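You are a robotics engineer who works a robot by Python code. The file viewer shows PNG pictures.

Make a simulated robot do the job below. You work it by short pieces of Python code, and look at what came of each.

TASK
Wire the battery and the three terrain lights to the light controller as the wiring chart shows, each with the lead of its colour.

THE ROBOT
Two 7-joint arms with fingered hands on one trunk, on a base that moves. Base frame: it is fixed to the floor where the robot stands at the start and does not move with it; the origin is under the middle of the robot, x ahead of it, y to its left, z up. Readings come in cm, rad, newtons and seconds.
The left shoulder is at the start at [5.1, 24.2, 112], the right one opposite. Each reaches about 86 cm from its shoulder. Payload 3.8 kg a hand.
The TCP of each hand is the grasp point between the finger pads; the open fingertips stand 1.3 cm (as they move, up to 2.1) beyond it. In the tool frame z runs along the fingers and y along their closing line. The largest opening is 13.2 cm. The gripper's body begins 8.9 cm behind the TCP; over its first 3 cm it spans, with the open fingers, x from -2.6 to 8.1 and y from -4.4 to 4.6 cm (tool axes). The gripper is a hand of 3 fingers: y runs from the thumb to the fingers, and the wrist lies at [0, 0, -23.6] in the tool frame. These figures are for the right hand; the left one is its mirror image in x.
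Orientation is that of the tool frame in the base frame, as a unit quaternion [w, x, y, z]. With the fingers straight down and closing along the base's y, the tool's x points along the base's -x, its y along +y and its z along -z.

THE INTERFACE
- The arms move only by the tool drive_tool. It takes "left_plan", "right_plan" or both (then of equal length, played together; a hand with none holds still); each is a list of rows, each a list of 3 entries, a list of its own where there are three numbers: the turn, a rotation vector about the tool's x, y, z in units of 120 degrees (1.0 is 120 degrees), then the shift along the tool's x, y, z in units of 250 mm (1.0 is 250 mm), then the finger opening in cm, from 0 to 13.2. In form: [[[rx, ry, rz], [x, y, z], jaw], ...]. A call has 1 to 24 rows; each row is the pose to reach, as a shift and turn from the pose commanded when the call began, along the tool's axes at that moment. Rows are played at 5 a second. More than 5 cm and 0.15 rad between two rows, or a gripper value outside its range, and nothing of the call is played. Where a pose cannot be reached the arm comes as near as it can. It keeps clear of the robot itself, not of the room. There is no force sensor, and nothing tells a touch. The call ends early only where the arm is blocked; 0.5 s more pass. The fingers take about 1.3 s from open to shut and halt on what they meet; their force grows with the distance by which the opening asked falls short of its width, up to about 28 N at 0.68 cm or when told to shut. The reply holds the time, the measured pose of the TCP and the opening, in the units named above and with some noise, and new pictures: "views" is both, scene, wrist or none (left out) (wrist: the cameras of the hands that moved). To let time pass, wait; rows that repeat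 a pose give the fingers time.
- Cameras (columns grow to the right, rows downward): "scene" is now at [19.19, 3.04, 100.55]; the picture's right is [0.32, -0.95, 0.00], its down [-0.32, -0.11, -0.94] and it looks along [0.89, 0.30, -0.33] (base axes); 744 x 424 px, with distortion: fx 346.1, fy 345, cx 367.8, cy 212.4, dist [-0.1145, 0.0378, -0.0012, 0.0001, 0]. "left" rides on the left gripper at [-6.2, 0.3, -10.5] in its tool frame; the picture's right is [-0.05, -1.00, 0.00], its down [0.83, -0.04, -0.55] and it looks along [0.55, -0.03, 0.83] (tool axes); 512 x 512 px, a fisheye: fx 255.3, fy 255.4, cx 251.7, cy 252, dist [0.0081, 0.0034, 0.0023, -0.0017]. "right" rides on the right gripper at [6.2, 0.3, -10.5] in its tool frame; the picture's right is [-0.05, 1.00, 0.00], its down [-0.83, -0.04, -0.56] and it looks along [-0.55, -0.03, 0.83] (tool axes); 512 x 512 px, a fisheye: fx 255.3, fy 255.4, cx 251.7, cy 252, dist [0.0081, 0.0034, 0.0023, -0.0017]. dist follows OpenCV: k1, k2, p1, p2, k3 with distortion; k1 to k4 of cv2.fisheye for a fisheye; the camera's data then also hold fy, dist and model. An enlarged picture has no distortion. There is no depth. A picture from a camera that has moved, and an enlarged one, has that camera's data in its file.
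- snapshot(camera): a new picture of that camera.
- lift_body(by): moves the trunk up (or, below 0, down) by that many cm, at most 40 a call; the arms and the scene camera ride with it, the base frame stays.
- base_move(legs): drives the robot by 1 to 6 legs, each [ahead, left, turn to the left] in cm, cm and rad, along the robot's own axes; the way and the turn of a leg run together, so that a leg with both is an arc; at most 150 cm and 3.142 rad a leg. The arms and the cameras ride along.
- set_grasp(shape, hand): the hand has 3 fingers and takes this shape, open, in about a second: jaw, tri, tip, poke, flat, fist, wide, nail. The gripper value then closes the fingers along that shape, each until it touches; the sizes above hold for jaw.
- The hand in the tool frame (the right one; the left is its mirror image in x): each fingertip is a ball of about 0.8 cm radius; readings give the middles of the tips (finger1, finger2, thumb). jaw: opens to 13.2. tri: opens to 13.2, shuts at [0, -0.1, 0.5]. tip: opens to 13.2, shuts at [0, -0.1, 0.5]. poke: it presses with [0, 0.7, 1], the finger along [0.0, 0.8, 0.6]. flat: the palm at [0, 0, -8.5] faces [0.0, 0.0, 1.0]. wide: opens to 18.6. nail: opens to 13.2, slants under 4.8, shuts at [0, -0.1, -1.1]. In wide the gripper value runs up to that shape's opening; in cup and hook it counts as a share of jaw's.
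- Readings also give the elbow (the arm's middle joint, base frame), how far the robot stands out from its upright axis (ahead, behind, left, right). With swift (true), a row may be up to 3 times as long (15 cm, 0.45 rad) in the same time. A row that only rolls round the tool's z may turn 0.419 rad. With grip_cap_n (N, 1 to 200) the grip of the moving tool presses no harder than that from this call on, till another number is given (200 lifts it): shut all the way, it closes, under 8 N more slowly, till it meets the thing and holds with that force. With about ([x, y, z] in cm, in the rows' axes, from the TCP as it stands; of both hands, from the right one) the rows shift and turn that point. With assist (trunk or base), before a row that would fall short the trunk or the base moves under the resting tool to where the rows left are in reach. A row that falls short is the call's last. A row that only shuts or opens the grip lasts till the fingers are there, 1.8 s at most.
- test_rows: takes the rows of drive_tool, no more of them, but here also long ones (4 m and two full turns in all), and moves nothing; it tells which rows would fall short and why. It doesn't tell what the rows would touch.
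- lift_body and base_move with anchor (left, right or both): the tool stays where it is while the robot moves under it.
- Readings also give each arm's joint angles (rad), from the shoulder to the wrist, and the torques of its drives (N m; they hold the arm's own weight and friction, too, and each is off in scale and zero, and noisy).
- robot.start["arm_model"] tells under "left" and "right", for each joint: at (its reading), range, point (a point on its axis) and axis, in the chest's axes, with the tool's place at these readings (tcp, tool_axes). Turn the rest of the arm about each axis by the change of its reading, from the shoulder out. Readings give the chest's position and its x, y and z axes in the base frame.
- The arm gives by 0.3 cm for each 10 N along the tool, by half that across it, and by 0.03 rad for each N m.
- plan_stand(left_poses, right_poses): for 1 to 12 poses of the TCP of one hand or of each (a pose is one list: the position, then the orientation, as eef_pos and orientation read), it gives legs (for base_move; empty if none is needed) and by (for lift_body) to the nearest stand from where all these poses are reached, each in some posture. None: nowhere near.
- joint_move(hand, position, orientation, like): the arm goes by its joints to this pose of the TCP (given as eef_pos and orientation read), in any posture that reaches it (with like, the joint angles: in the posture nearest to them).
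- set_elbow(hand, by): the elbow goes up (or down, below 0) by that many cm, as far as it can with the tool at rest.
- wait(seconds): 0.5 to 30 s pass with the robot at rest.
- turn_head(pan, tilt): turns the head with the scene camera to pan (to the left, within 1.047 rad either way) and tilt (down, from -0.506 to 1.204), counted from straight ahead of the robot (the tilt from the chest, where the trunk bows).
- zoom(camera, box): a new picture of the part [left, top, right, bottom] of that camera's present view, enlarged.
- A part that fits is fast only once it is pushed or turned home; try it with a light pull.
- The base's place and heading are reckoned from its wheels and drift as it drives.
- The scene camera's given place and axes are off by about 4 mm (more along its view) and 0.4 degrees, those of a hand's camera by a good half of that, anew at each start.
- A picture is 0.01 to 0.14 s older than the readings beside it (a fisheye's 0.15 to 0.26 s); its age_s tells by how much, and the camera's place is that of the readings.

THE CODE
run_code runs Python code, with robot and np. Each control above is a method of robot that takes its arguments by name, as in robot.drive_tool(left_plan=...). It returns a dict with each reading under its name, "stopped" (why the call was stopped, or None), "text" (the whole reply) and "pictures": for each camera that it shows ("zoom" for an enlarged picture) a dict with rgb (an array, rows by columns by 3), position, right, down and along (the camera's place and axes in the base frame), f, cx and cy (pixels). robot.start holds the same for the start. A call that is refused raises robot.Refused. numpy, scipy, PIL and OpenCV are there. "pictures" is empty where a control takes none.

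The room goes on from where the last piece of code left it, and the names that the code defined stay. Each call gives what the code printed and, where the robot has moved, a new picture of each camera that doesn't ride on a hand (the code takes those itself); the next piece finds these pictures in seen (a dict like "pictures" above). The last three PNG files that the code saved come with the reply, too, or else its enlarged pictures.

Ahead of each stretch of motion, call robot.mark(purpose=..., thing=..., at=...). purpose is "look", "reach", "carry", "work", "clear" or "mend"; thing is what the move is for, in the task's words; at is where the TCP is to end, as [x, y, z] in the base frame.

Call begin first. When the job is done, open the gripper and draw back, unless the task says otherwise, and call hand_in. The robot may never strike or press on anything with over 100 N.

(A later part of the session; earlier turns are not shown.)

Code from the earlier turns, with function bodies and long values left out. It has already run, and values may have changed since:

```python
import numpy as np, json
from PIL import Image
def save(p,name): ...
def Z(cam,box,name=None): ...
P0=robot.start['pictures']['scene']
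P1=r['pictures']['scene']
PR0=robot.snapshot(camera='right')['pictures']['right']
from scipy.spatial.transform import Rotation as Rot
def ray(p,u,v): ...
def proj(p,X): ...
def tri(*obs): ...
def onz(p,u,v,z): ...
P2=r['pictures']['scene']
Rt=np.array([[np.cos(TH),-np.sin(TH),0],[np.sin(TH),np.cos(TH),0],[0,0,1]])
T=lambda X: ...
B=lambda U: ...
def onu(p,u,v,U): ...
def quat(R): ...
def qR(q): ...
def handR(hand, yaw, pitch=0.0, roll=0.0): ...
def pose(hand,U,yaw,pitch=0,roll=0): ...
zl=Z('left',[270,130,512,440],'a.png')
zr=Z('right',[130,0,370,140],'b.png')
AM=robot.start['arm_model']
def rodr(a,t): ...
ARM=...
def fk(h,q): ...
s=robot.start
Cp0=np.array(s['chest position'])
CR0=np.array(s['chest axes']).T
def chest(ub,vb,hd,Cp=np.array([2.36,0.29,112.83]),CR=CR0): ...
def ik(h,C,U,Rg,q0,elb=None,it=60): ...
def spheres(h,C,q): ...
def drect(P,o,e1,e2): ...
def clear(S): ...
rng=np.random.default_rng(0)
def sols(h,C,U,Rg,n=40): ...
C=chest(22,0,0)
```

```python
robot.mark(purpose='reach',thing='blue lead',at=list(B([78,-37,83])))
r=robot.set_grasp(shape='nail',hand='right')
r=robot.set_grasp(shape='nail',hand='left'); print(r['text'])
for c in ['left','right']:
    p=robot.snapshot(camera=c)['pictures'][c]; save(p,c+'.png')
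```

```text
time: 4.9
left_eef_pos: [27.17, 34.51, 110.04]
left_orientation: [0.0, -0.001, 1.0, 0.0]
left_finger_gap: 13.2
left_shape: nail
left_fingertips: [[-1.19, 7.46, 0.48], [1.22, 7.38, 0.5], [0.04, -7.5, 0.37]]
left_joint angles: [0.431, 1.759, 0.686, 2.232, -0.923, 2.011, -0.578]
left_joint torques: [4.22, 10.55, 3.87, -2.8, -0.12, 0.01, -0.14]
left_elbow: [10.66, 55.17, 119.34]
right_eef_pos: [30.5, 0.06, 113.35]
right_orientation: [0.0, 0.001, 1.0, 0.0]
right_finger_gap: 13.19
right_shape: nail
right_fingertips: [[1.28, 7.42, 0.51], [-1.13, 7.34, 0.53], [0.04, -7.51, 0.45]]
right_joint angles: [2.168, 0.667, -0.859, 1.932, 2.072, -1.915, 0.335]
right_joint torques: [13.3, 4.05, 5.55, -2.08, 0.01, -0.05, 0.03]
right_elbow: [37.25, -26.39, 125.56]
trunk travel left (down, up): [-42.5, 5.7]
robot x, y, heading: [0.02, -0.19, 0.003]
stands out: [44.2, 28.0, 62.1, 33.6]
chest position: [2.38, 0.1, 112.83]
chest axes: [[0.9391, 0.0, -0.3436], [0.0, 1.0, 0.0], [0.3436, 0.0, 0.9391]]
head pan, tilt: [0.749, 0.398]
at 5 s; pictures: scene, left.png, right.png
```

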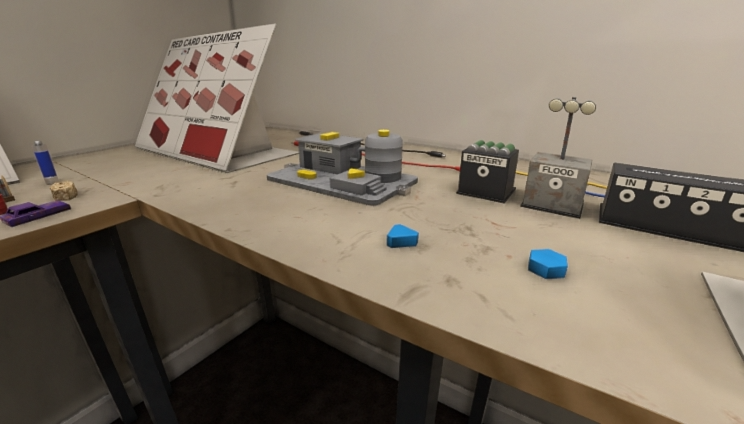

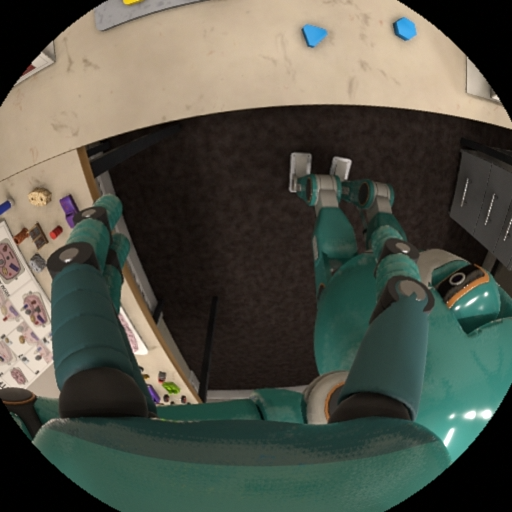

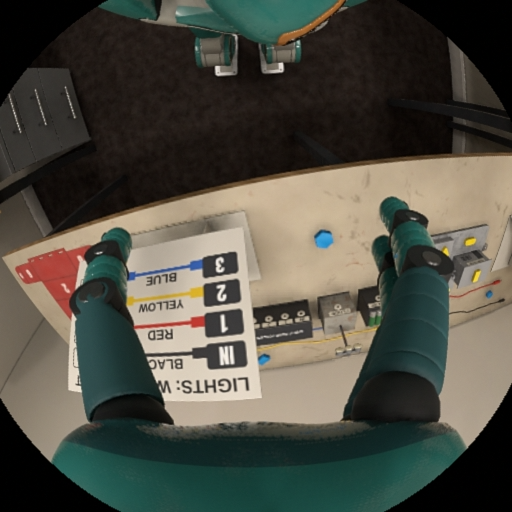

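```python
last=r
def cur(h,rr=None):
    rr=rr or last
    return Rt.T@np.array(rr[h+'_eef_pos']), Rt.T@qR(rr[h+'_orientation'])
def chest_now(rr=None):
    rr=rr or last
    return Rt.T@np.array(rr['chest position']), Rt.T@np.array(rr['chest axes']).T
def branch_sols(h,C,U,Rg):
    out=[]
    for q2 in np.linspace(-2.5,-0.5,9):
        for q0 in (1.6,2.3):
            q,e=ik(h,C,U,Rg,[q0,0.7,q2,1.3,1.6,-1.3,0.2])
            if e<1e-3 and q[5]<0:
                S,pts=spheres(h,C,q); c=clear(S); out.append((min(c['chart'],c['card']),q.round(2),pts[3].round(0),c))
    return sorted(out,key=lambda a:-a[0])
keys=[('blueL','left',[78.5,5.5,83],np.pi/2),('blueR','right',[78,-37,83],-np.pi/2),('yelL','left',[84,21,83],np.pi/2),('yelR','right',[84.4,-22,83],-np.pi/2),('s3','left',[64,-12.75,86.4],0),('far','right',[64,-31,86.4],0),('near','right',[64,-21.5,86.4],0),('s2','right',[64,-9.15,86.4],0),('redA_L','left',[79.3,22.4,83],-np.pi/2),('redA_R','right',[79.3,22.4,83],-np.pi/2),('blkA_L','left',[87.8,32,83],-np.pi/2),('nearL','left',[64,-21.5,86.4],0)]
for st in [(22,-8,0),(22,0,0),(22,8,0),(22,8,0.2),(22,0,-0.161),(24,0,0)]:
    C=chest(*st); print(st,{nm:(lambda o:o[0][0] if o else None)(branch_sols(h,C,U,handR(h,yaw))) for nm,h,U,yaw in keys})
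print(robot.test_rows(right_plan=[[[0,0,0],[-0.4,-0.6,-0.1],3]]))
```

```text
(22, -8, 0) {'blueL': 23.5, 'blueR': 6.0, 'yelL': 28.2, 'yelR': 2.1, 's3': 4.9, 'far': 3.3, 'near': 4.1, 's2': 4.6, 'redA_L': 28.5, 'redA_R': None, 'blkA_L': None, 'nearL': 4.1}
(22, 0, 0) {'blueL': 23.9, 'blueR': 4.5, 'yelL': 25.7, 'yelR': 2.7, 's3': 4.8, 'far': 2.4, 'near': 3.4, 's2': 4.4, 'redA_L': 25.4, 'redA_R': None, 'blkA_L': 21.8, 'nearL': 2.2}
(22, 8, 0) {'blueL': 23.9, 'blueR': 3.0, 'yelL': 22.6, 'yelR': 2.7, 's3': 4.2, 'far': 1.0, 'near': 2.5, 's2': 3.9, 'redA_L': 21.3, 'redA_R': None, 'blkA_L': 18.6, 'nearL': None}
(22, 8, 0.2) {'blueL': 21.8, 'blueR': 4.9, 'yelL': 27.3, 'yelR': 4.1, 's3': 2.4, 'far': 2.4, 'near': 1.1, 's2': 4.4, 'redA_L': 22.9, 'redA_R': 2.2, 'blkA_L': None, 'nearL': None}
(22, 0, -0.161) {'blueL': 24.1, 'blueR': 2.6, 'yelL': 24.5, 'yelR': 0.0, 's3': 5.3, 'far': 2.0, 'near': 2.8, 's2': 3.6, 'redA_L': 25.0, 'redA_R': None, 'blkA_L': 20.7, 'nearL': 4.3}
(24, 0, 0) {'blueL': 24.1, 'blueR': 5.3, 'yelL': 24.6, 'yelR': 3.4, 's3': 5.0, 'far': 2.4, 'near': 3.8, 's2': 4.7, 'redA_L': 25.1, 'redA_R': None, 'blkA_L': 20.8, 'nearL': 3.2}
{'stopped': None, 'text': 'every row is in reach\nright fingertips at the last pose, as now bent (base frame): [[39.2, -7.5, 115.3], [41.6, -7.5, 115.3], [40.4, -22.4, 115.4]]', 'every row is in reach': '', 'right fingertips at the last pose, as now bent (base frame)': [[39.2, -7.5, 115.3], [41.6, -7.5, 115.3], [40.4, -22.4, 115.4]], 'pictures': {}}
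at 5 s; pictures: scene
```

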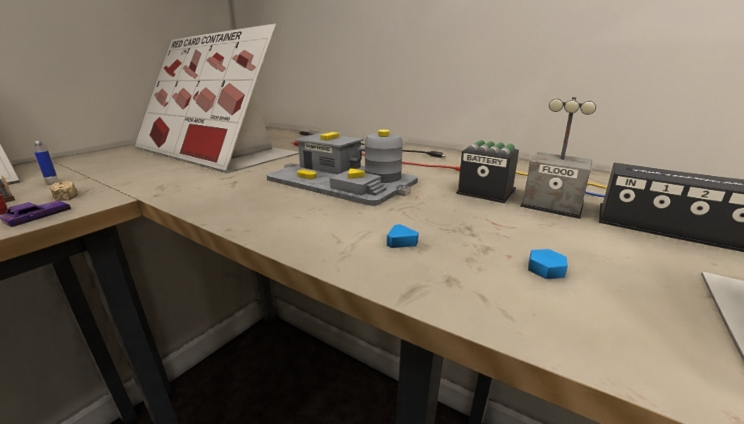

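```python
robot.mark(purpose='reach',thing='blue lead',at=list(B([78,-37,83])))
last=robot.lift_body(by=5.5); print(last['text'])
Cp1=np.array(last['chest position'])-np.array([0.02,-0.19,0]); CR1=np.array(last['chest axes']).T
for st in [(23,-8,0),(23,-3,0),(23,3,0),(25,-3,0),(23,5,0.15)]:
    C=chest(*st,Cp=Cp1,CR=CR1); print(st,{nm:(lambda o:o[0][0] if o else None)(branch_sols(h,C,U,handR(h,yaw))) for nm,h,U,yaw in keys})
```

```text
time: 6.2
left_eef_pos: [27.17, 34.69, 115.28]
left_orientation: [-0.003, -0.001, 1.0, 0.002]
left_finger_gap: 13.2
left_shape: nail
left_fingertips: [[-1.19, 7.46, 0.48], [1.22, 7.38, 0.5], [0.04, -7.5, 0.37]]
left_joint angles: [0.37, 2.084, 0.218, 2.138, -0.895, 1.656, -0.866]
left_joint torques: [4.7, 9.74, 4.92, -3.16, -0.19, 0.07, -0.06]
left_elbow: [2.97, 51.87, 134.64]
right_eef_pos: [30.54, 0.06, 118.4]
right_orientation: [-0.004, 0.0, 1.0, 0.002]
right_finger_gap: 13.19
right_shape: nail
right_fingertips: [[1.28, 7.42, 0.51], [-1.13, 7.34, 0.53], [0.04, -7.51, 0.45]]
right_joint angles: [1.88, 0.59, -0.824, 1.822, 1.97, -1.972, 0.206]
right_joint torques: [14.19, 4.92, 6.02, -1.24, 0.11, -0.13, 0.05]
right_elbow: [33.39, -26.8, 129.19]
trunk travel left (down, up): [-48.0, 0.2]
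robot x, y, heading: [0.01, -0.2, 0.003]
stands out: [40.2, 28.0, 59.8, 33.3]
chest position: [-1.64, -0.07, 118.26]
chest axes: [[0.9916, -0.0001, -0.1291], [0.0001, 1.0, 0.0001], [0.1291, -0.0001, 0.9916]]
head pan, tilt: [0.749, 0.398]
(23, -8, 0) {'blueL': 22.2, 'blueR': 6.0, 'yelL': 28.3, 'yelR': 1.6, 's3': 4.5, 'far': 3.8, 'near': 4.3, 's2': 4.4, 'redA_L': 30.0, 'redA_R': None, 'blkA_L': None, 'nearL': 3.4}
(23, -3, 0) {'blueL': 22.7, 'blueR': 5.3, 'yelL': 30.5, 'yelR': 2.4, 's3': 4.4, 'far': 3.5, 'near': 4.0, 's2': 4.4, 'redA_L': 28.3, 'redA_R': None, 'blkA_L': None, 'nearL': 2.1}
(23, 3, 0) {'blueL': 22.8, 'blueR': 4.2, 'yelL': 28.4, 'yelR': 2.6, 's3': 3.9, 'far': 3.0, 'near': 3.7, 's2': 4.3, 'redA_L': 26.1, 'redA_R': None, 'blkA_L': None, 'nearL': None}
(25, -3, 0) {'blueL': 23.3, 'blueR': 6.5, 'yelL': 29.2, 'yelR': 4.4, 's3': 4.7, 'far': 3.8, 'near': 4.4, 's2': 4.7, 'redA_L': 27.8, 'redA_R': None, 'blkA_L': None, 'nearL': 3.1}
(23, 5, 0.15) {'blueL': None, 'blueR': 6.1, 'yelL': None, 'yelR': 5.7, 's3': 2.3, 'far': 2.7, 'near': 4.1, 's2': 4.7, 'redA_L': 27.1, 'redA_R': None, 'blkA_L': None, 'nearL': None}
at 6 s; pictures: scene
```

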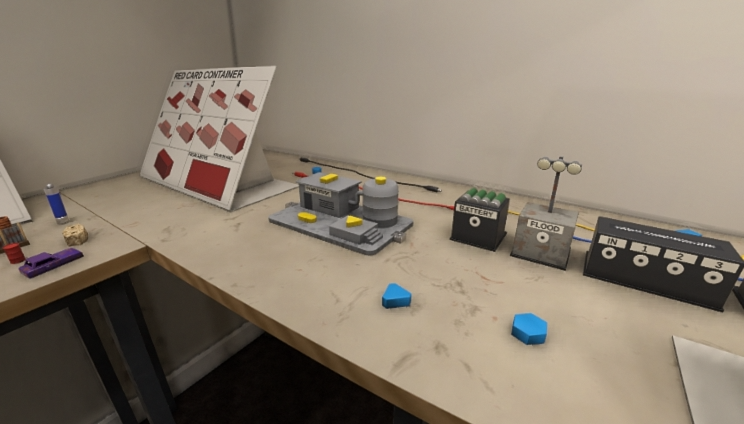

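```python
P3=seen['scene']; print(P3['position'])
zr=Z('right',[130,0,370,140],'a.png'); zl=Z('left',[280,140,512,400],'b.png')
z4=Z('scene',[400,150,744,330],'c.png')
print(zr['position'],zl['position'])
```

```text
[ 17.78   6.36 107.73]
[ 24.65   0.43 128.97] [ 33.49  34.78 125.7 ]
at 6 s; pictures: a.png, b.png, c.png
```

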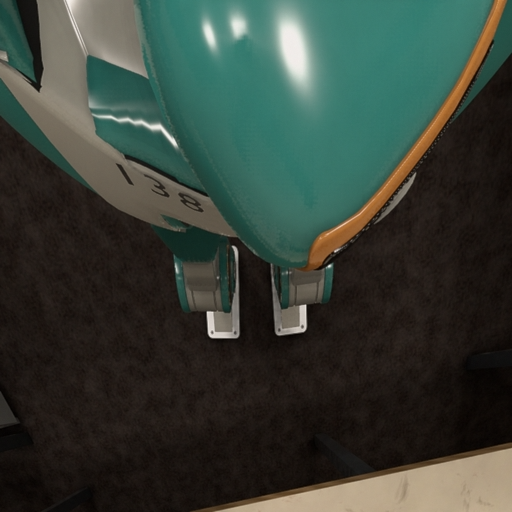

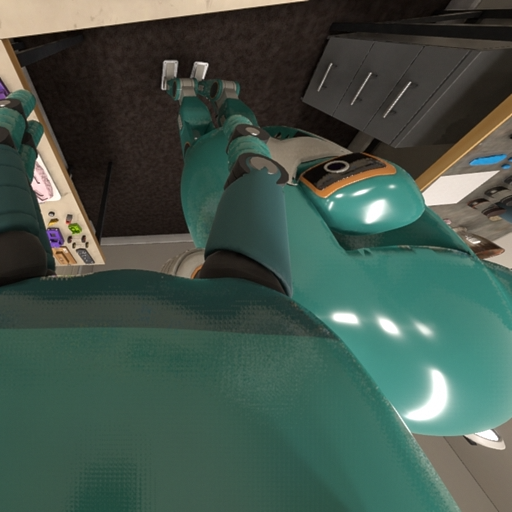

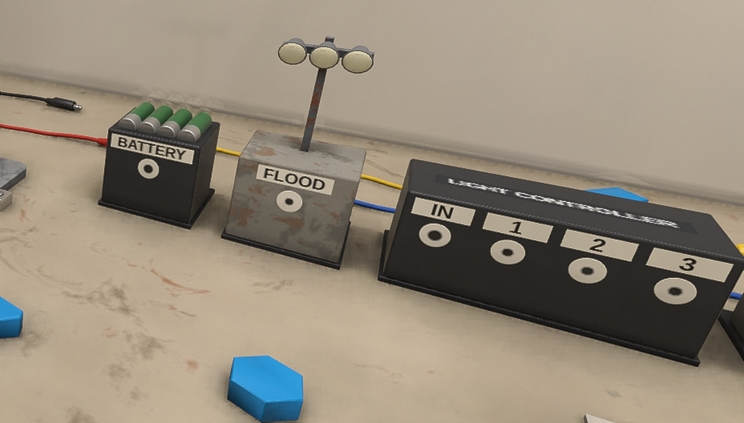

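```python
def ony(p,u,v,y):
    o,d=ray(p,u,v); return (o+d*(y-o[1])/d[1]).round(1)
for uv in [(195,140),(215,130),(268,128),(300,135),(340,150),(395,165)]: print(uv,[ony(zl,*uv,y) for y in (-6,0,6)])
print([onz(zr,235,237,z) for z in (78,82,90,95)])
C=chest_now()
for U in [[48,22,112],[50,20,108]]:
    for a in branch_sols('left',C,U,handR('left',np.pi/2-0.161))[::3]: print(U,a[1:3])
for U in [[42,-28,118],[45,-30,116]]:
    for a in branch_sols('right',C,U,handR('right',-np.pi/2-0.161))[::3]: print(U,a[1:3])
```

```text
(195, 140) [array([-28.5,  -6. ,  37.1]), array([-19.4,   0. ,  50.1]), array([-10.3,   6. ,  63.2])]
(215, 130) [array([-9.8, -6. , 54.6]), array([-3.5,  0. , 65.1]), array([ 2.9,  6. , 75.6])]
(268, 128) [array([ 8.1, -6. , 81.4]), array([11.8,  0. , 87.9]), array([15.6,  6. , 94.5])]
(300, 135) [array([12. , -6. , 90.7]), array([15.1,  0. , 95.9]), array([ 18.3,   6. , 101. ])]
(340, 150) [array([14.1, -6. , 99.1]), array([ 17.,   0., 103.]), array([ 19.8,   6. , 106.9])]
(395, 165) [array([ 16.7,  -6. , 105.9]), array([ 19.2,   0. , 108.8]), array([ 21.7,   6. , 111.7])]
[array([10.5 , -1.51, 78.  ]), array([11.61, -1.36, 82.  ]), array([13.83, -1.05, 90.  ]), array([15.22, -0.86, 95.  ])]
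[48, 22, 112] (array([ 2.44,  1.32, -2.2 ,  1.74,  2.18, -1.37,  0.6 ]), array([ 25.,  41., 140.]))
[48, 22, 112] (array([ 2.4 ,  1.33, -2.14,  1.74,  2.16, -1.4 ,  0.62]), array([ 25.,  41., 139.]))
[48, 22, 112] (array([ 1.99,  1.4 , -1.56,  1.74,  1.98, -1.62,  0.74]), array([ 27.,  44., 133.]))
[48, 22, 112] (array([ 2.03,  1.4 , -1.62,  1.74,  2.  , -1.59,  0.73]), array([ 27.,  43., 134.]))
[48, 22, 112] (array([ 1.6 ,  1.34, -1.01,  1.74,  1.83, -1.84,  0.82]), array([ 30.,  44., 127.]))
[48, 22, 112] (array([ 1.57,  1.33, -0.97,  1.74,  1.82, -1.86,  0.82]), array([ 30.,  44., 127.]))
[50, 20, 108] (array([ 2.32,  1.24, -2.17,  1.7 ,  2.16, -1.28,  0.63]), array([ 28.,  39., 139.]))
[50, 20, 108] (array([ 2.29,  1.25, -2.12,  1.7 ,  2.13, -1.3 ,  0.64]), array([ 28.,  39., 138.]))
[50, 20, 108] (array([ 1.92,  1.32, -1.58,  1.71,  1.93, -1.53,  0.75]), array([ 30.,  42., 132.]))
[50, 20, 108] (array([ 1.96,  1.31, -1.64,  1.71,  1.95, -1.5 ,  0.74]), array([ 29.,  42., 133.]))
[50, 20, 108] (array([ 1.56,  1.26, -1.06,  1.7 ,  1.76, -1.76,  0.82]), array([ 31.,  43., 125.]))
[50, 20, 108] (array([ 1.53,  1.25, -1.01,  1.7 ,  1.74, -1.79,  0.82]), array([ 32.,  43., 125.]))
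[42, -28, 118] (array([ 2.48,  1.08, -2.1 ,  1.55,  2.33, -1.46,  0.67]), array([ 15., -41., 143.]))
[42, -28, 118] (array([ 2.44,  1.1 , -2.04,  1.55,  2.29, -1.49,  0.7 ]), array([ 15., -41., 142.]))
[42, -28, 118] (array([ 2.1 ,  1.15, -1.51,  1.56,  2.06, -1.71,  0.85]), array([ 18., -45., 136.]))
[42, -28, 118] (array([ 2.13,  1.15, -1.56,  1.56,  2.08, -1.69,  0.84]), array([ 18., -44., 137.]))
[42, -28, 118] (array([ 1.8 ,  1.08, -1.04,  1.55,  1.86, -1.95,  0.95]), array([ 21., -45., 130.]))
[42, -28, 118] (array([ 1.82,  1.09, -1.08,  1.55,  1.88, -1.93,  0.94]), array([ 20., -45., 130.]))
[45, -30, 116] (array([ 2.39,  1.05, -2.11,  1.44,  2.3 , -1.45,  0.6 ]), array([ 17., -41., 141.]))
[45, -30, 116] (array([ 2.36,  1.06, -2.04,  1.44,  2.27, -1.47,  0.62]), array([ 17., -41., 141.]))
[45, -30, 116] (array([ 2.05,  1.11, -1.53,  1.44,  2.01, -1.69,  0.76]), array([ 19., -44., 135.]))
[45, -30, 116] (array([ 2.08,  1.12, -1.58,  1.44,  2.03, -1.67,  0.75]), array([ 19., -44., 135.]))
[45, -30, 116] (array([ 1.77,  1.06, -1.07,  1.44,  1.79, -1.92,  0.83]), array([ 21., -45., 129.]))
[45, -30, 116] (array([ 1.78,  1.06, -1.09,  1.44,  1.8 , -1.91,  0.83]), array([ 21., -45., 129.]))
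at 6 s; pictures: none, as the robot has not moved
```

```python
qa=np.array(last['left_joint angles']); 
Rb=handR('left',np.pi/2)   # robot-relative
q,e=ik('left',(np.array(last['chest position']),np.array(last['chest axes']).T),[50,12,113],Rb,[2.0,1.1,-1.6,1.6,2.0,-1.5,0.7]); print(q.round(2),e)
cp=np.array(last['chest position']);cR=np.array(last['chest axes']).T
for t in np.linspace(0,1,7):
    p,R,pts,_=fk('left',qa*(1-t)+q*t); print((cR@p+cp).round(0),(cR@pts[3]+cp).round(0))
robot.mark(purpose='reach',thing='blue lead',at=list(B([78.5,5.5,83])))
try:
    last=robot.joint_move(hand='left',position=[50,12,113],orientation=quat(Rb),like=[float(a) for a in q]); print(last['text'])
except robot.Refused as ex: print('refused',ex)
```

```text
[ 2.08  0.88 -1.6   1.39  2.05 -1.58  0.9 ] 1.0740581213537573e-05
[ 27.  35. 115.] [  3.  52. 135.]
[ 34.  21. 124.] [  5.  54. 129.]
[ 45.  20. 138.] [ 10.  55. 125.]
[ 59.  25. 140.] [ 17.  52. 123.]
[ 68.  21. 129.] [ 23.  48. 125.]
[ 64.  14. 116.] [ 28.  41. 129.]
[ 50.  12. 113.] [ 30.  34. 135.]
time: 11.3
left_eef_pos: [50.13, 12.04, 113.03]
left_orientation: [-0.001, 0.707, 0.707, 0.0]
left_finger_gap: 13.2
left_shape: nail
left_fingertips: [[-1.19, 7.46, 0.48], [1.22, 7.38, 0.5], [0.04, -7.5, 0.37]]
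left_joint angles: [2.04, 0.881, -1.515, 1.395, 2.002, -1.621, 0.925]
left_joint torques: [15.46, 4.02, 5.47, -2.29, -0.03, 0.11, -0.08]
left_elbow: [30.11, 34.14, 134.01]
right_eef_pos: [30.44, 0.02, 118.88]
right_orientation: [0.0, 0.001, 1.0, 0.001]
right_finger_gap: 13.19
right_shape: nail
right_fingertips: [[1.28, 7.42, 0.51], [-1.13, 7.34, 0.53], [0.04, -7.51, 0.45]]
right_joint angles: [1.89, 0.588, -0.815, 1.826, 1.972, -1.977, 0.216]
right_joint torques: [13.46, 4.96, 5.69, -1.6, 0.01, -0.04, 0.01]
right_elbow: [33.75, -26.7, 129.13]
trunk travel left (down, up): [-48.0, 0.2]
robot x, y, heading: [0.02, -0.19, 0.003]
stands out: [58.3, 28.0, 41.5, 33.2]
chest position: [-1.45, 0.07, 118.12]
chest axes: [[0.9911, 0.0, -0.1334], [0.0, 1.0, 0.0], [0.1334, 0.0, 0.9911]]
head pan, tilt: [0.749, 0.398]
at 11 s; pictures: scene
```

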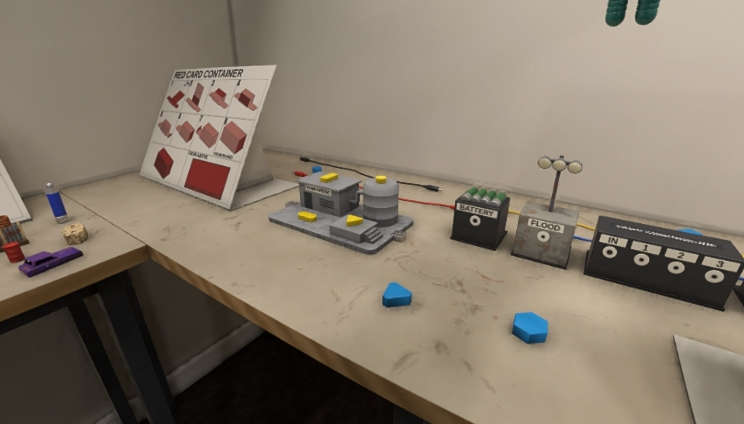

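```python
print(seen['scene']['along'])
last=robot.turn_head(pan=0.0,tilt=0.6); P4=last['pictures']['scene']; print(P4['position'],P4['along'])
last=robot.base_move(legs=[[24.8,-0.8,0.158]]); print(last['text'])
print(T([*last['robot x, y, heading'][:2],0]))
for c in ['left','right']:
    p=robot.snapshot(camera=c)['pictures'][c]; save(p,c+'.png')
```

```text
[ 0.6752  0.6272 -0.3882]
[ 19.76   0.   105.75] [ 8.251e-01  7.000e-04 -5.650e-01]
time: 18.6
left_eef_pos: [65.85, 17.41, 113.11]
left_orientation: [-0.001, 0.671, 0.742, -0.001]
left_finger_gap: 13.2
left_shape: nail
left_fingertips: [[-1.19, 7.46, 0.48], [1.22, 7.38, 0.5], [0.04, -7.5, 0.37]]
left_joint angles: [2.04, 0.88, -1.515, 1.393, 2.002, -1.621, 0.923]
left_joint torques: [16.35, 3.93, 5.47, -2.37, -0.11, 0.06, -0.08]
left_elbow: [43.64, 37.32, 134.31]
right_eef_pos: [47.61, 3.63, 118.74]
right_orientation: [0.0, -0.051, 0.999, 0.002]
right_finger_gap: 13.19
right_shape: nail
right_fingertips: [[1.28, 7.42, 0.51], [-1.13, 7.34, 0.53], [0.04, -7.51, 0.45]]
right_joint angles: [1.89, 0.588, -0.815, 1.826, 1.972, -1.977, 0.216]
right_joint torques: [13.94, 4.53, 5.72, -1.58, 0.02, -0.06, 0.03]
right_elbow: [53.37, -22.83, 129.42]
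trunk travel left (down, up): [-47.9, 0.2]
robot x, y, heading: [17.28, 0.49, 0.107]
stands out: [58.3, 28.0, 41.5, 33.2]
chest position: [15.71, 0.23, 118.22]
chest axes: [[0.9858, 0.1022, -0.1335], [-0.1031, 0.9947, 0.0], [0.1328, 0.0138, 0.991]]
head pan, tilt: [0.0, 0.6]
stopped in leg 1: the robot was blocked (the scanner: something stands in the base's way); the commanded pose is now the measured one
[17.14 -2.29  0.  ]
at 19 s; pictures: scene, left.png, right.png
```

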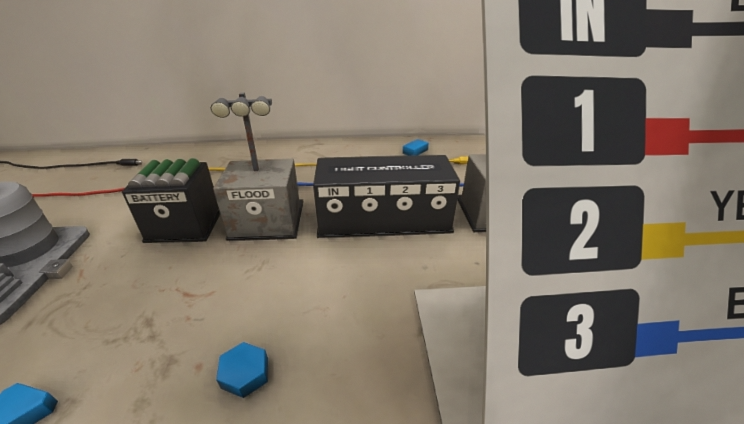

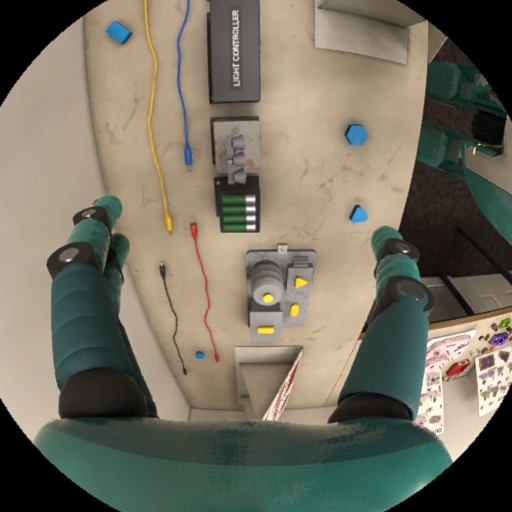

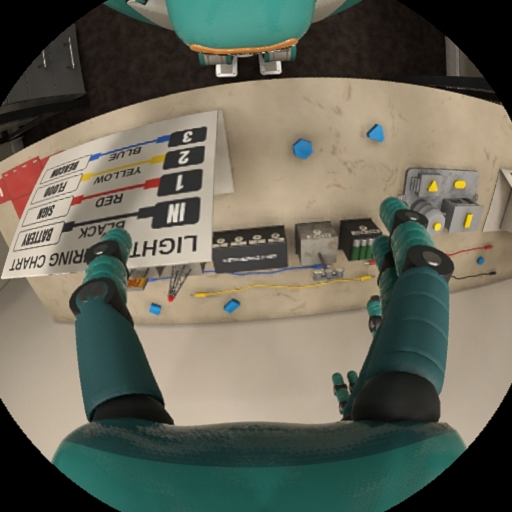

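```python
P5=last['pictures']['scene']
PL1=robot.snapshot(camera='left')['pictures']['left']; PR1=robot.snapshot(camera='right')['pictures']['right']
zA=Z('left',[140,120,270,280],'a.png')
zB=Z('right',[100,230,260,330],'b.png')
zC=Z('left',[140,240,320,420],'c.png')
```

```text
at 19 s; pictures: a.png, b.png, c.png
```

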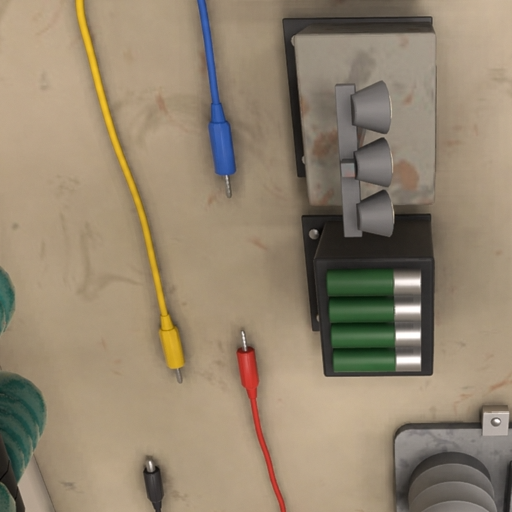

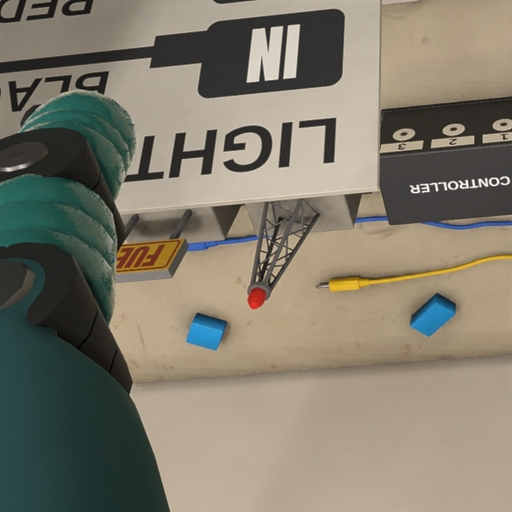

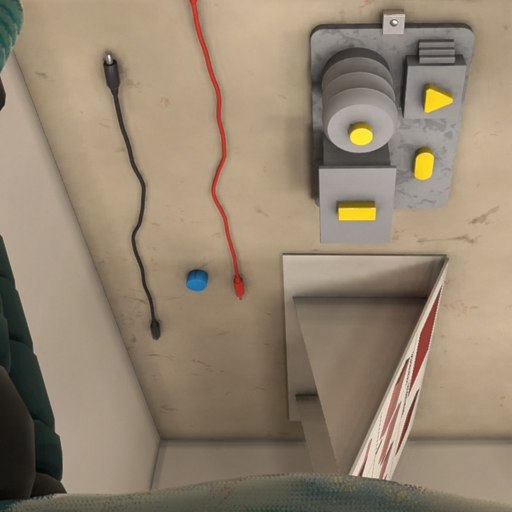

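```python
def plug(p,tip,rear,z=82.6):
    a=T(onz(p,*tip,z)); b=T(onz(p,*rear,z)); d=a-b
    return a,b,round(float(np.linalg.norm(d)),2),round(float(np.degrees(np.arctan2(d[1],d[0]))),1)
print('blueL',plug(zA,(229,197),(219,123)), T(onz(zA,226,174,82.6)))
print('yelL',plug(zA,(180,382),(170,331)))
print('redR',plug(zA,(243.5,330),(250,385)))
print('blkR',plug(zA,(150,457),(155,500)))
print('yelR',plug(zB,(316,286),(358,283)))
print('blueR rear',T(onz(zB,205,245,82.6)),T(onz(zB,185,248,82.6)))
print('redL',plug(zC,(241,299),(238,280)),'blkL',plug(zC,(156,339),(155,323)))
for uu in (69,70,71): print('beacon top',uu,onu(zB,256,300,uu),'sign',onu(zB,172,278,uu),onu(zB,117,281,uu))
print('sockets',[onu(P5,*uv,66.7) for uv in [(161,211),(254,208),(335,205),(370,204),(404,203),(439,202)]])
print('3',T(tri((P5,439,202),(zB,404,134))[0]),'2',T(tri((P5,404,203),(zB,453,129))[0]))
print('box backs',T(onz(zA,283,18,82.4)),T(onz(zA,302,215,82.4)),'fronts',T(onz(zA,432,18,82.4)))
print('pump',T(onz(zA,394,430,82.8)),T(onz(zA,494,407,82.8)),T(onz(zC,312,200,82.8)),T(onz(zC,474,30,82.8)))
print('chart corner',T(tri((zB,379,191),(P1,230,52))[0]))
print('table edge',T(onz(PR1,300,78,82)),T(onz(PL1,424,100,82)))
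print('tokens',T(onz(zB,207,330,83)),T(onz(zB,432,314,83)))
```

```text
blueL (array([78.03, 11.56, 82.6 ]), array([77.97,  7.64, 82.6 ]), 3.92, 89.1) [78.01 10.3  82.6 ]
yelL (array([83.13, 23.63, 82.6 ]), array([83.05, 19.9 , 82.6 ]), 3.73, 88.8)
redR (array([78.38, 19.88, 82.6 ]), array([78.51, 23.91, 82.6 ]), 4.03, -91.8)
blkR (array([86.45, 29.75, 82.6 ]), array([86.92, 33.69, 82.6 ]), 3.97, -96.8)
yelR (array([ 84.  , -23.77,  82.6 ]), array([ 84.07, -19.93,  82.6 ]), 3.84, -91.0)
blueR rear [ 78.17 -32.13  82.6 ] [ 78.31 -33.96  82.6 ]
redL (array([78.29, 67.14, 82.6 ]), array([78.31, 63.21, 82.6 ]), 3.93, 90.3) blkL (array([90.22, 76.11, 82.6 ]), array([89.7 , 72.32, 82.6 ]), 3.83, 82.2)
beacon top 69 [ 69.   -19.98  99.85] sign [ 69.   -26.    97.27] [ 69.   -29.59  97.1 ]
beacon top 70 [ 70.   -20.58  98.78] sign [ 70.   -26.82  96.11] [ 70.   -30.54  95.93]
beacon top 71 [ 71.   -21.18  97.71] sign [ 71.   -27.64  94.94] [ 71.   -31.49  94.76]
sockets [array([66.7 , 16.29, 86.32]), array([66.7 ,  6.44, 86.32]), array([66.7 , -1.88, 86.38]), array([66.7 , -5.47, 86.36]), array([66.7 , -8.99, 86.36]), array([ 66.7 , -12.68,  86.35])]
3 [ 66.8  -12.47  86.32] 2 [66.82 -8.86 86.29]
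box backs [74.03  2.8  82.4 ] [74.   12.69 82.4 ] fronts [66.54  2.87 82.4 ]
pump [68.99 27.49 82.8 ] [62.17 25.69 82.8 ] [69.25 48.91 82.8 ] [55.2 27.7 82.8]
chart corner [ 54.77  -8.9  110.4 ]
table edge [38.06  5.45 82.  ] [37.72 -3.37 82.  ]
tokens [ 87.98 -35.18  83.  ] [ 88.31 -13.8   83.  ]
at 19 s; pictures: none, as the robot has not moved
```

```python
print([onu(P2,u,400,44) for u in (399,430,440)],[onu(P0,u,410,44) for u in (252,280,302)])
print('cabinet',[T(onz(PR0,u,v,0)) for u,v in [(88,140)]], T(onz(zl,303,100,0)))
def clear(S):
    P=S[:,:3]; r_=S[:,3]
    o={'chart':drect(P,[42.7,-9.0,88.4],[11.9,0,22],[0,-34.2,0]),'card':drect(P,[55,60,82],[15,0,28],[0,46,0]),
       'mast':np.minimum.reduce([drect(P,[69,3.4,89],[0,0,8.3],[0,5.8,0]),drect(P,[70.3,-22,89],[0,0,10],[0,2,0]),drect(P,[70,-35.5,89],[0,0,7.2],[0,9,0])]),'wall':96.5-P[:,0]}
    return {k:round(float((v-r_).min()),1) for k,v in o.items()}
keys=[('blueL','left',[78,8.5,83],np.pi/2),('blueR','right',[78.2,-33,83],-np.pi/2),('yelL','left',[83,21,83],np.pi/2),('yelR','right',[84,-21,83],-np.pi/2),('s3','left',[64,-12.6,86.4],0),('sign','right',[64,-31,86.4],0),('beacon','right',[64,-21.5,86.4],0),('s2','right',[64,-9,86.4],0),('redA','left',[78.4,23,83],-np.pi/2),('blkA','left',[86.8,32.5,83],-np.pi/2),('redset','right',[78.4,-14,83],-np.pi/2),('redB','left',[78.4,28,83],np.pi/2)]
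for st in [(24,-13,0),(25,-13,0),(25,-14,-0.1),(25,-14,-0.3)]:
  for nm_,kw in [('up',dict(Cp=Cp1,CR=CR1)),('start',{})]:
    C=chest(*st,**kw); print(st,nm_,{nm:(lambda o:o[0][0] if o else None)(branch_sols(h,C,U,handR(h,yaw))) for nm,h,U,yaw in keys})
print(robot.plan_stand(left_poses=[pose('left',[83,21,83],np.pi/2),pose('left',[64,-12.6,86.4],0)],right_poses=[pose('right',[84,-21,83],-np.pi/2),pose('right',[64,-31,86.4],0)])['text'])
```

```text
[array([44.  , 16.32, 62.83]), array([44.  , 12.41, 65.55]), array([44.  , 11.27, 66.33])] [array([44.  , 17.1 , 67.61]), array([44.  , 13.69, 68.45]), array([44.  , 11.14, 69.05])]
cabinet [array([ 16.13, -91.64,   0.  ])] [-27.81 -92.14   0.  ]
(24, -13, 0) up {'blueL': 23.6, 'blueR': 7.5, 'yelL': 26.1, 'yelR': 1.7, 's3': 4.5, 'sign': 4.1, 'beacon': 4.4, 's2': 4.4, 'redA': 28.5, 'blkA': None, 'redset': 4.7, 'redB': 27.1}
(24, -13, 0) start {'blueL': 24.0, 'blueR': 6.1, 'yelL': 24.3, 'yelR': 2.5, 's3': 4.9, 'sign': 4.0, 'beacon': 4.6, 's2': 4.8, 'redA': 24.6, 'blkA': None, 'redset': 4.0, 'redB': 24.5}
(25, -13, 0) up {'blueL': 23.9, 'blueR': 8.2, 'yelL': 26.3, 'yelR': 2.9, 's3': 4.6, 'sign': 4.2, 'beacon': 4.5, 's2': 4.6, 'redA': 28.2, 'blkA': None, 'redset': 5.4, 'redB': 26.9}
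(25, -13, 0) start {'blueL': 23.5, 'blueR': 6.0, 'yelL': 23.8, 'yelR': 2.8, 's3': 5.0, 'sign': 4.2, 'beacon': 4.7, 's2': 4.9, 'redA': 23.9, 'blkA': None, 'redset': 4.0, 'redB': 23.9}
(25, -14, -0.1) up {'blueL': 24.2, 'blueR': 6.5, 'yelL': 25.2, 'yelR': None, 's3': 4.9, 'sign': 3.9, 'beacon': 4.2, 's2': 4.0, 'redA': 26.3, 'blkA': None, 'redset': 3.2, 'redB': 26.3}
(25, -14, -0.1) start {'blueL': 21.1, 'blueR': 5.9, 'yelL': 21.3, 'yelR': 1.5, 's3': 5.1, 'sign': 3.9, 'beacon': 4.5, 's2': 4.6, 'redA': 21.5, 'blkA': None, 'redset': 3.1, 'redB': 21.5}
(25, -14, -0.3) up {'blueL': 22.2, 'blueR': 2.2, 'yelL': 22.7, 'yelR': None, 's3': 5.1, 'sign': 2.8, 'beacon': 3.0, 's2': 2.5, 'redA': 23.2, 'blkA': None, 'redset': None, 'redB': 23.1}
(25, -14, -0.3) start {'blueL': 17.2, 'blueR': 4.3, 'yelL': 17.5, 'yelR': -3.4, 's3': 5.1, 'sign': 3.0, 'beacon': 3.4, 's2': 3.2, 'redA': 18.0, 'blkA': None, 'redset': 0.6, 'redB': 19.6}
legs: None
by: None
at 19 s; pictures: scene
```

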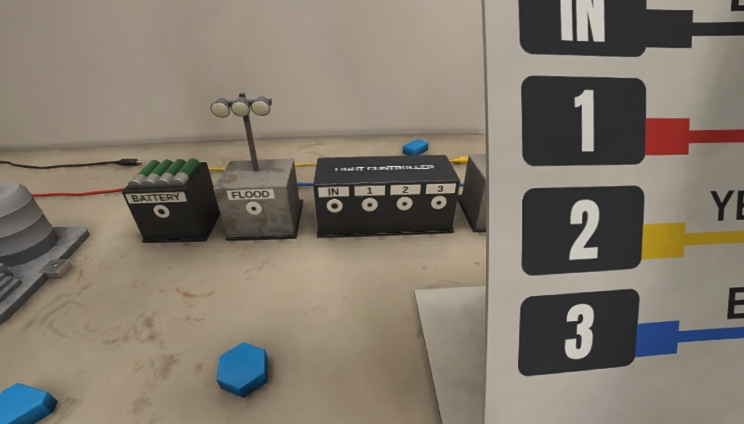

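```python
robot.mark(purpose='reach',thing='blue lead',at=list(B([78,8.5,83])))
last=robot.base_move(legs=[[1.7,-5.9,0.027],[6.3,-6.4,0.027]]); print(last['stopped'],last['robot x, y, heading'],T([*last['robot x, y, heading'][:2],0]))
def st(rr=None):
    rr=rr or last; C=chest_now(rr)
    print('t',rr['time'],'stopped',rr['stopped'],'chest',C[0].round(1))
    for h in ['left','right']:
        U,R=cur(h,rr); S,pts=spheres(h,C,rr[h+'_joint angles'])
        a=R[:,0]*(1 if h=='left' else -1)
        print(h,U.round(2),'yaw',round(float(np.degrees(np.arctan2(a[1],a[0]))),1),'z',R[:,2].round(3),'gap',rr[h+'_finger_gap'],'q',np.round(rr[h+'_joint angles'],2),'elb',pts[3].round(0),clear(S)); print('    tips',rr[h+'_fingertips'])
st()
PL2=robot.snapshot(camera='left')['pictures']['left']; PR2=robot.snapshot(camera='right')['pictures']['right']
save(PL2,'left.png');save(PR2,'right.png')
zB2=Z('right',[150,160,300,310],'a.png')
```

```text
None [26.89, -10.9, 0.161] [ 24.79 -15.07   0.  ]
t 21.1 stopped None chest [ 23.4 -14.7 118.2]
left [ 75.    -2.83 112.89] yaw 89.7 z [-0.003  0.003 -1.   ] gap 13.2 q [ 2.04  0.88 -1.52  1.39  2.   -1.62  0.92] elb [ 55.  19. 134.] {'chart': 21.3, 'card': 44.0, 'mast': 24.4, 'wall': 17.0}
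    tips [[-1.19, 7.46, 0.48], [1.22, 7.38, 0.5], [0.04, -7.5, 0.37]]
right [ 55.36 -14.7  118.83] yaw -0.2 z [-0.002  0.004 -1.   ] gap 13.19 q [ 1.89  0.59 -0.82  1.83  1.97 -1.98  0.22] elb [ 58. -42. 129.] {'chart': 11.7, 'card': 74.5, 'mast': 30.3, 'wall': 32.6}
    tips [[1.28, 7.42, 0.51], [-1.13, 7.34, 0.53], [0.04, -7.51, 0.45]]
at 21 s; pictures: scene, left.png, right.png, a.png
```

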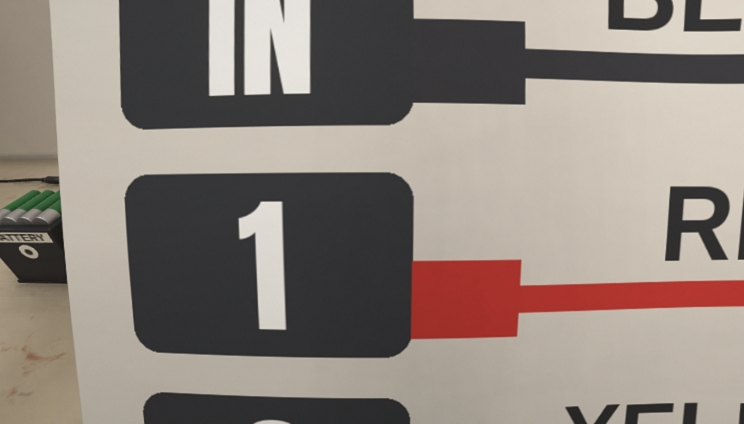

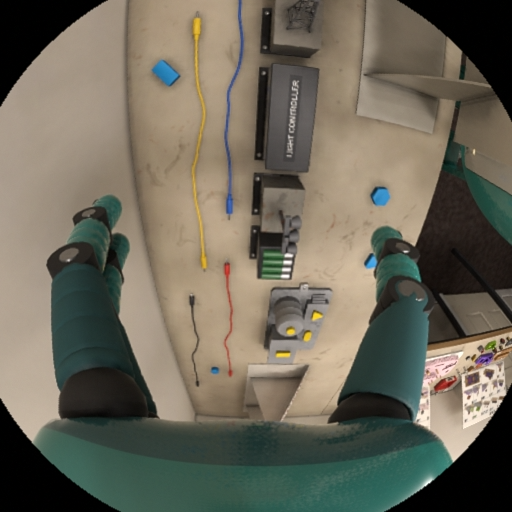

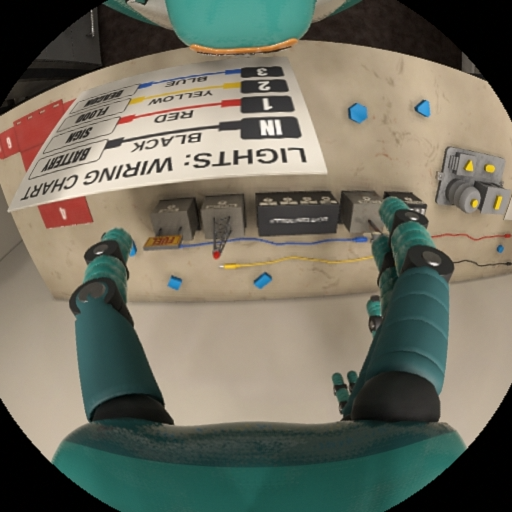

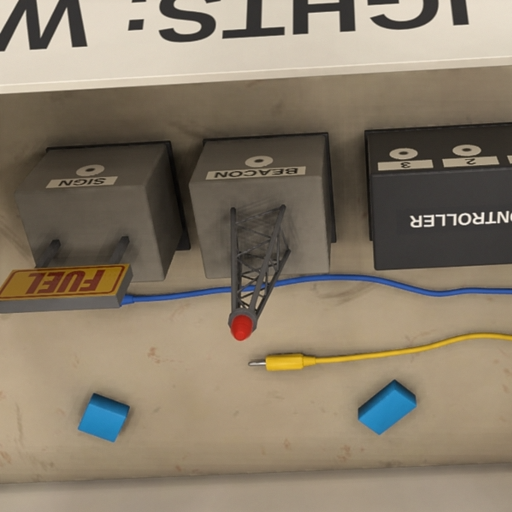

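```python
print('beacon top',T(tri((zB,256,297),(zB2,241,325))[0]),tri((zB,256,297),(zB2,241,325))[1])
print('sign corner',T(tri((zB,172,277),(zB2,121,303))[0]))
print('sockets',[onu(zB2,*uv,66.7) for uv in [(90,169),(259,162),(403,153),(466,150)]])
print('blueR relief',T(onz(zB2,135,299,82.6)),'yel',plug(zB2,(249,363),(303,361)))
from scipy.interpolate import PchipInterpolator
from scipy.spatial.transform import Slerp
CMD={h:[*cur(h),13.2] for h in ['left','right']}
def sync(h): CMD[h][0],CMD[h][1]=cur(h)
def build(h,wps):
    U0,R0,g0=CMD[h]; Us=[U0];Rs=[R0];gs=[g0]
    for w in wps:
        Us.append(np.array(w[0],float)); Rs.append(Rs[-1] if len(w)<2 or w[1] is None else w[1]); gs.append(gs[-1] if len(w)<3 or w[2] is None else w[2])
    rv=np.array([Rot.from_matrix(R0.T@R).as_rotvec() for R in Rs])
    cost=[max(np.linalg.norm(Us[i+1]-Us[i])/4.5,np.linalg.norm(rv[i+1]-rv[i])/0.14,0.05) for i in range(len(wps))]
    return np.c_[np.array(Us),rv,gs],np.array(cost)
def plan(left=None,right=None,n=None,slow=1.0,same=True):
    D={h:build(h,w) for h,w in (('left',left),('right',right)) if w}
    if same and len(D)==2 and len(left)==len(right):
        c=np.maximum(D['left'][1],D['right'][1]); D={h:(D[h][0],c) for h in D}
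    N=n or max(1,int(np.ceil(max(c.sum() for _,c in D.values())*slow)))
    while True:
        out={};ok=True
        for h,(Y,c) in D.items():
            s=np.r_[0,np.cumsum(c)]/c.sum(); t=np.arange(0,N+1)/N
            t=0.7*t+0.3*(3*t*t-2*t**3)
            y=PchipInterpolator(s,Y)(t); out[h]=y[1:]
            dr=(Rot.from_rotvec(y[:-1,3:6]).inv()*Rot.from_rotvec(y[1:,3:6])).magnitude()
            if np.linalg.norm(np.diff(y[:,:3],axis=0),axis=1).max()>4.9 or dr.max()>0.148: ok=False
        if ok: return out
        N+=1
def rows(h,y,base=None):
    U0,R0=base or CMD[h][:2]
    return [[[float(a) for a in Rot.from_matrix(R0.T@Rr).as_rotvec()/np.radians(120)],[float(a) for a in R0.T@(U-U0)/25],float(np.clip(g,0,13.2))] for U,Rr,g in y]
def absol(h,y): return [(r_[:3],CMD[h][1]@Rot.from_rotvec(r_[3:6]).as_matrix(),r_[6]) for r_ in y]
def sim(h,Y):
    C=chest_now(); q=np.array(last[h+'_joint angles']); worst={}; em=0
    for U,R,g in Y:
        q,e=ik(h,C,U,R,q); em=max(em,e); S,pts=spheres(h,C,q)
        for k,v in clear(S).items(): worst[k]=min(worst.get(k,99),v)
    print('sim',h,'err',round(em,4),worst,'q',q.round(2),'elb',pts[3].round(0))
def go(left=None,right=None,n=None,slow=1.0,dry=False,same=True,hold=0,**kw):
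    global last
    P={h:absol(h,y) for h,y in plan(left,right,n,slow,same).items()}
    for h in P: P[h]=P[h]+[P[h][-1]]*hold
    N=len(next(iter(P.values())))
    if dry:
        print('rows',N)
        for h in P: sim(h,P[h])
        print(robot.test_rows(**{h+'_plan':rows(h,P[h][::int(np.ceil(N/23))]+[P[h][-1]]) for h in P})['text'])
        return P
    k=int(np.ceil(N/24)); m=int(np.ceil(N/k))
    for i in range(0,N,m):
        last=robot.drive_tool(**{h+'_plan':rows(h,P[h][i:i+m]) for h in P},**kw)
        for h in P: CMD[h]=list(P[h][i:i+m][-1])
        if last['stopped']:
            print('STOPPED',last['text'])
            for h in P: sync(h)
            return False
    return True
YL=np.pi/2
Lw=[([78,8.3,93],handR('left',YL),2.6)]
Rw=[([69,-26,116],handR('right',-YL*0.55),7),([78.2,-33,103],handR('right',-YL),2.6)]
_=go(Lw,Rw,dry=True)
```

```text
beacon top [ 69.78 -20.53  98.74] [0.01, 0.01]
sign corner [ 69.87 -26.77  96.15]
sockets [array([ 66.7 , -30.14,  86.63]), array([ 66.7 , -20.45,  86.92]), array([ 66.7 , -12.33,  86.73]), array([66.7 , -8.8 , 86.78])]
blueR relief [ 77.99 -30.8   82.6 ] yel (array([ 83.92, -23.65,  82.6 ]), array([ 83.97, -19.71,  82.6 ]), 3.94, -90.7)
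rows 13
sim left err 0.0 {'chart': 20.0, 'card': 34.6, 'mast': 7.3, 'wall': 14.0} q [ 1.69  1.   -1.64  1.45  1.79 -1.28  0.75] elb [ 55.  26. 124.]
sim right err 0.0 {'chart': 8.0, 'card': 75.5, 'mast': 15.0, 'wall': 13.8} q [ 1.57  0.88 -1.09  1.39  1.59 -1.74  0.84] elb [ 56. -53. 122.]
every row is in reach
left fingertips at the last pose, as now bent (base frame): [[83.1, 20.7, 92.5], [82.7, 23.1, 92.5], [68.2, 19.5, 92.6]]
right fingertips at the last pose, as now bent (base frame): [[89.5, -17.7, 102.5], [89.9, -20.0, 102.5], [75.0, -21.2, 102.6]]
at 21 s; pictures: scene
```

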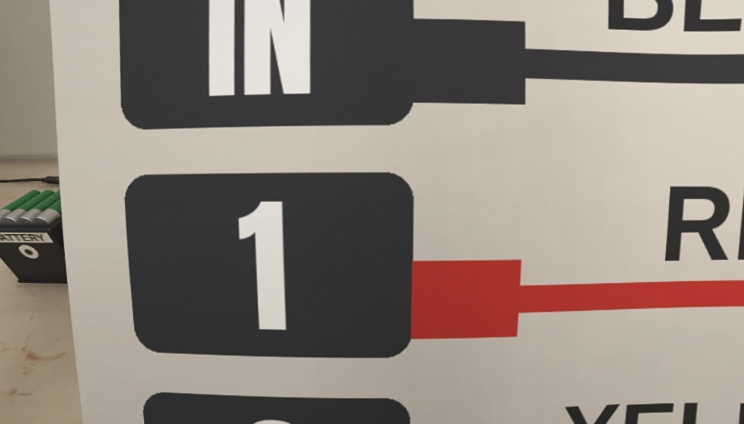

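```python
robot.mark(purpose='reach',thing='blue lead',at=list(B([78,8.5,83])))
Lw=[([77,3,106],None,3.5),([78,8.3,97],handR('left',YL),2.4)]
Rw=[([69,-26,116],handR('right',-YL*0.55),3.5),([78.2,-33,102],handR('right',-YL),2.4)]
go(Lw,Rw); st()
def snaps():
    global PL,PR
    PL=robot.snapshot(camera='left')['pictures']['left']; PR=robot.snapshot(camera='right')['pictures']['right']
    Image.fromarray(np.hstack([PL['rgb'],PR['rgb']])).save('both.png')
snaps()
```

```text
t 24.1 stopped None chest [ 23.3 -14.7 118.3]
left [77.76  8.18 97.11] yaw 89.7 z [-0.001  0.002 -1.   ] gap 2.29 q [ 1.74  1.03 -1.61  1.46  1.82 -1.36  0.74] elb [ 54.  26. 126.] {'chart': 23.2, 'card': 35.4, 'mast': 10.3, 'wall': 14.2}
    tips [[-1.26, 1.86, -1.09], [1.31, 1.91, -1.11], [-0.04, -2.11, -1.19]]
right [ 78.18 -33.08 101.97] yaw -90.1 z [ 0.  0. -1.] gap 2.34 q [ 1.74  0.93 -1.43  1.4   1.78 -1.53  0.82] elb [ 56. -53. 126.] {'chart': 11.0, 'card': 84.9, 'mast': 14.2, 'wall': 13.7}
    tips [[1.21, 1.91, -1.09], [-1.22, 1.87, -1.11], [0.02, -2.17, -1.2]]
at 24 s; pictures: scene, both.png
```

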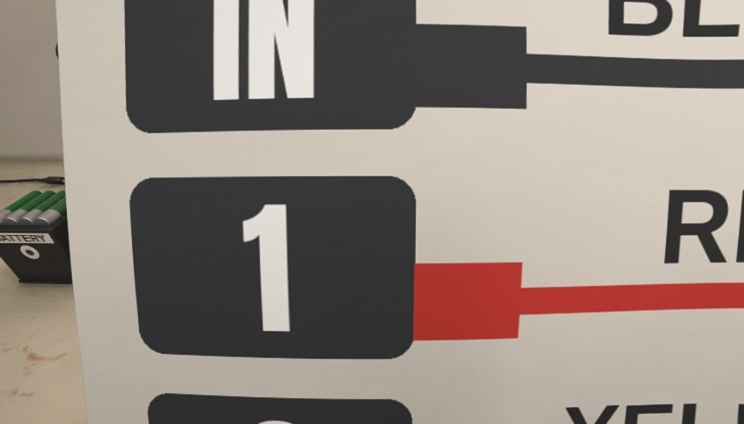

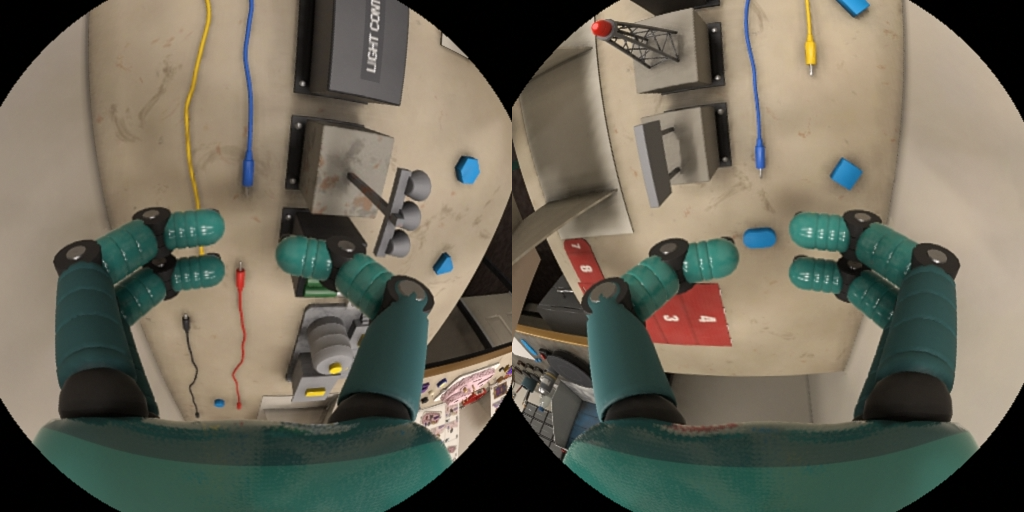

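```python
def toolray(h,p,u,v,rr=None):
    rr=rr or last; o,d=ray(p,u,v); R=qR(rr[h+'_orientation']); return R.T@(o-np.array(rr[h+'_eef_pos'])),R.T@d
def ontool(h,p,u,v,ax,val):
    o,d=toolray(h,p,u,v); return (o+d*(val-o[ax])/d[ax]).round(2)
print('thumb tip',ontool('right',PR,207,258,0,0),'dj',ontool('right',PR,163,252,0,0.8),'mj',ontool('right',PR,92,291,0,1.0))
print('f1 tip',ontool('right',PR,296,231,0,1.2),'dj',ontool('right',PR,349,218,0,2.0),'mj',ontool('right',PR,424,259,0,2.2))
zr_=Z('right',[40,130,470,420],'a.png')
zbl=Z('left',[200,130,300,230],'b.png'); zbr=Z('right',[200,110,300,210],'c.png')
```

```text
thumb tip [ 0.   -1.61 -1.4 ] dj [ 0.8  -3.32 -1.99] mj [ 1.   -5.39 -4.67]
f1 tip [ 1.2   2.24 -1.48] dj [ 2.    4.24 -2.  ] mj [ 2.2   5.72 -5.17]
at 24 s; pictures: a.png, b.png, c.png
```

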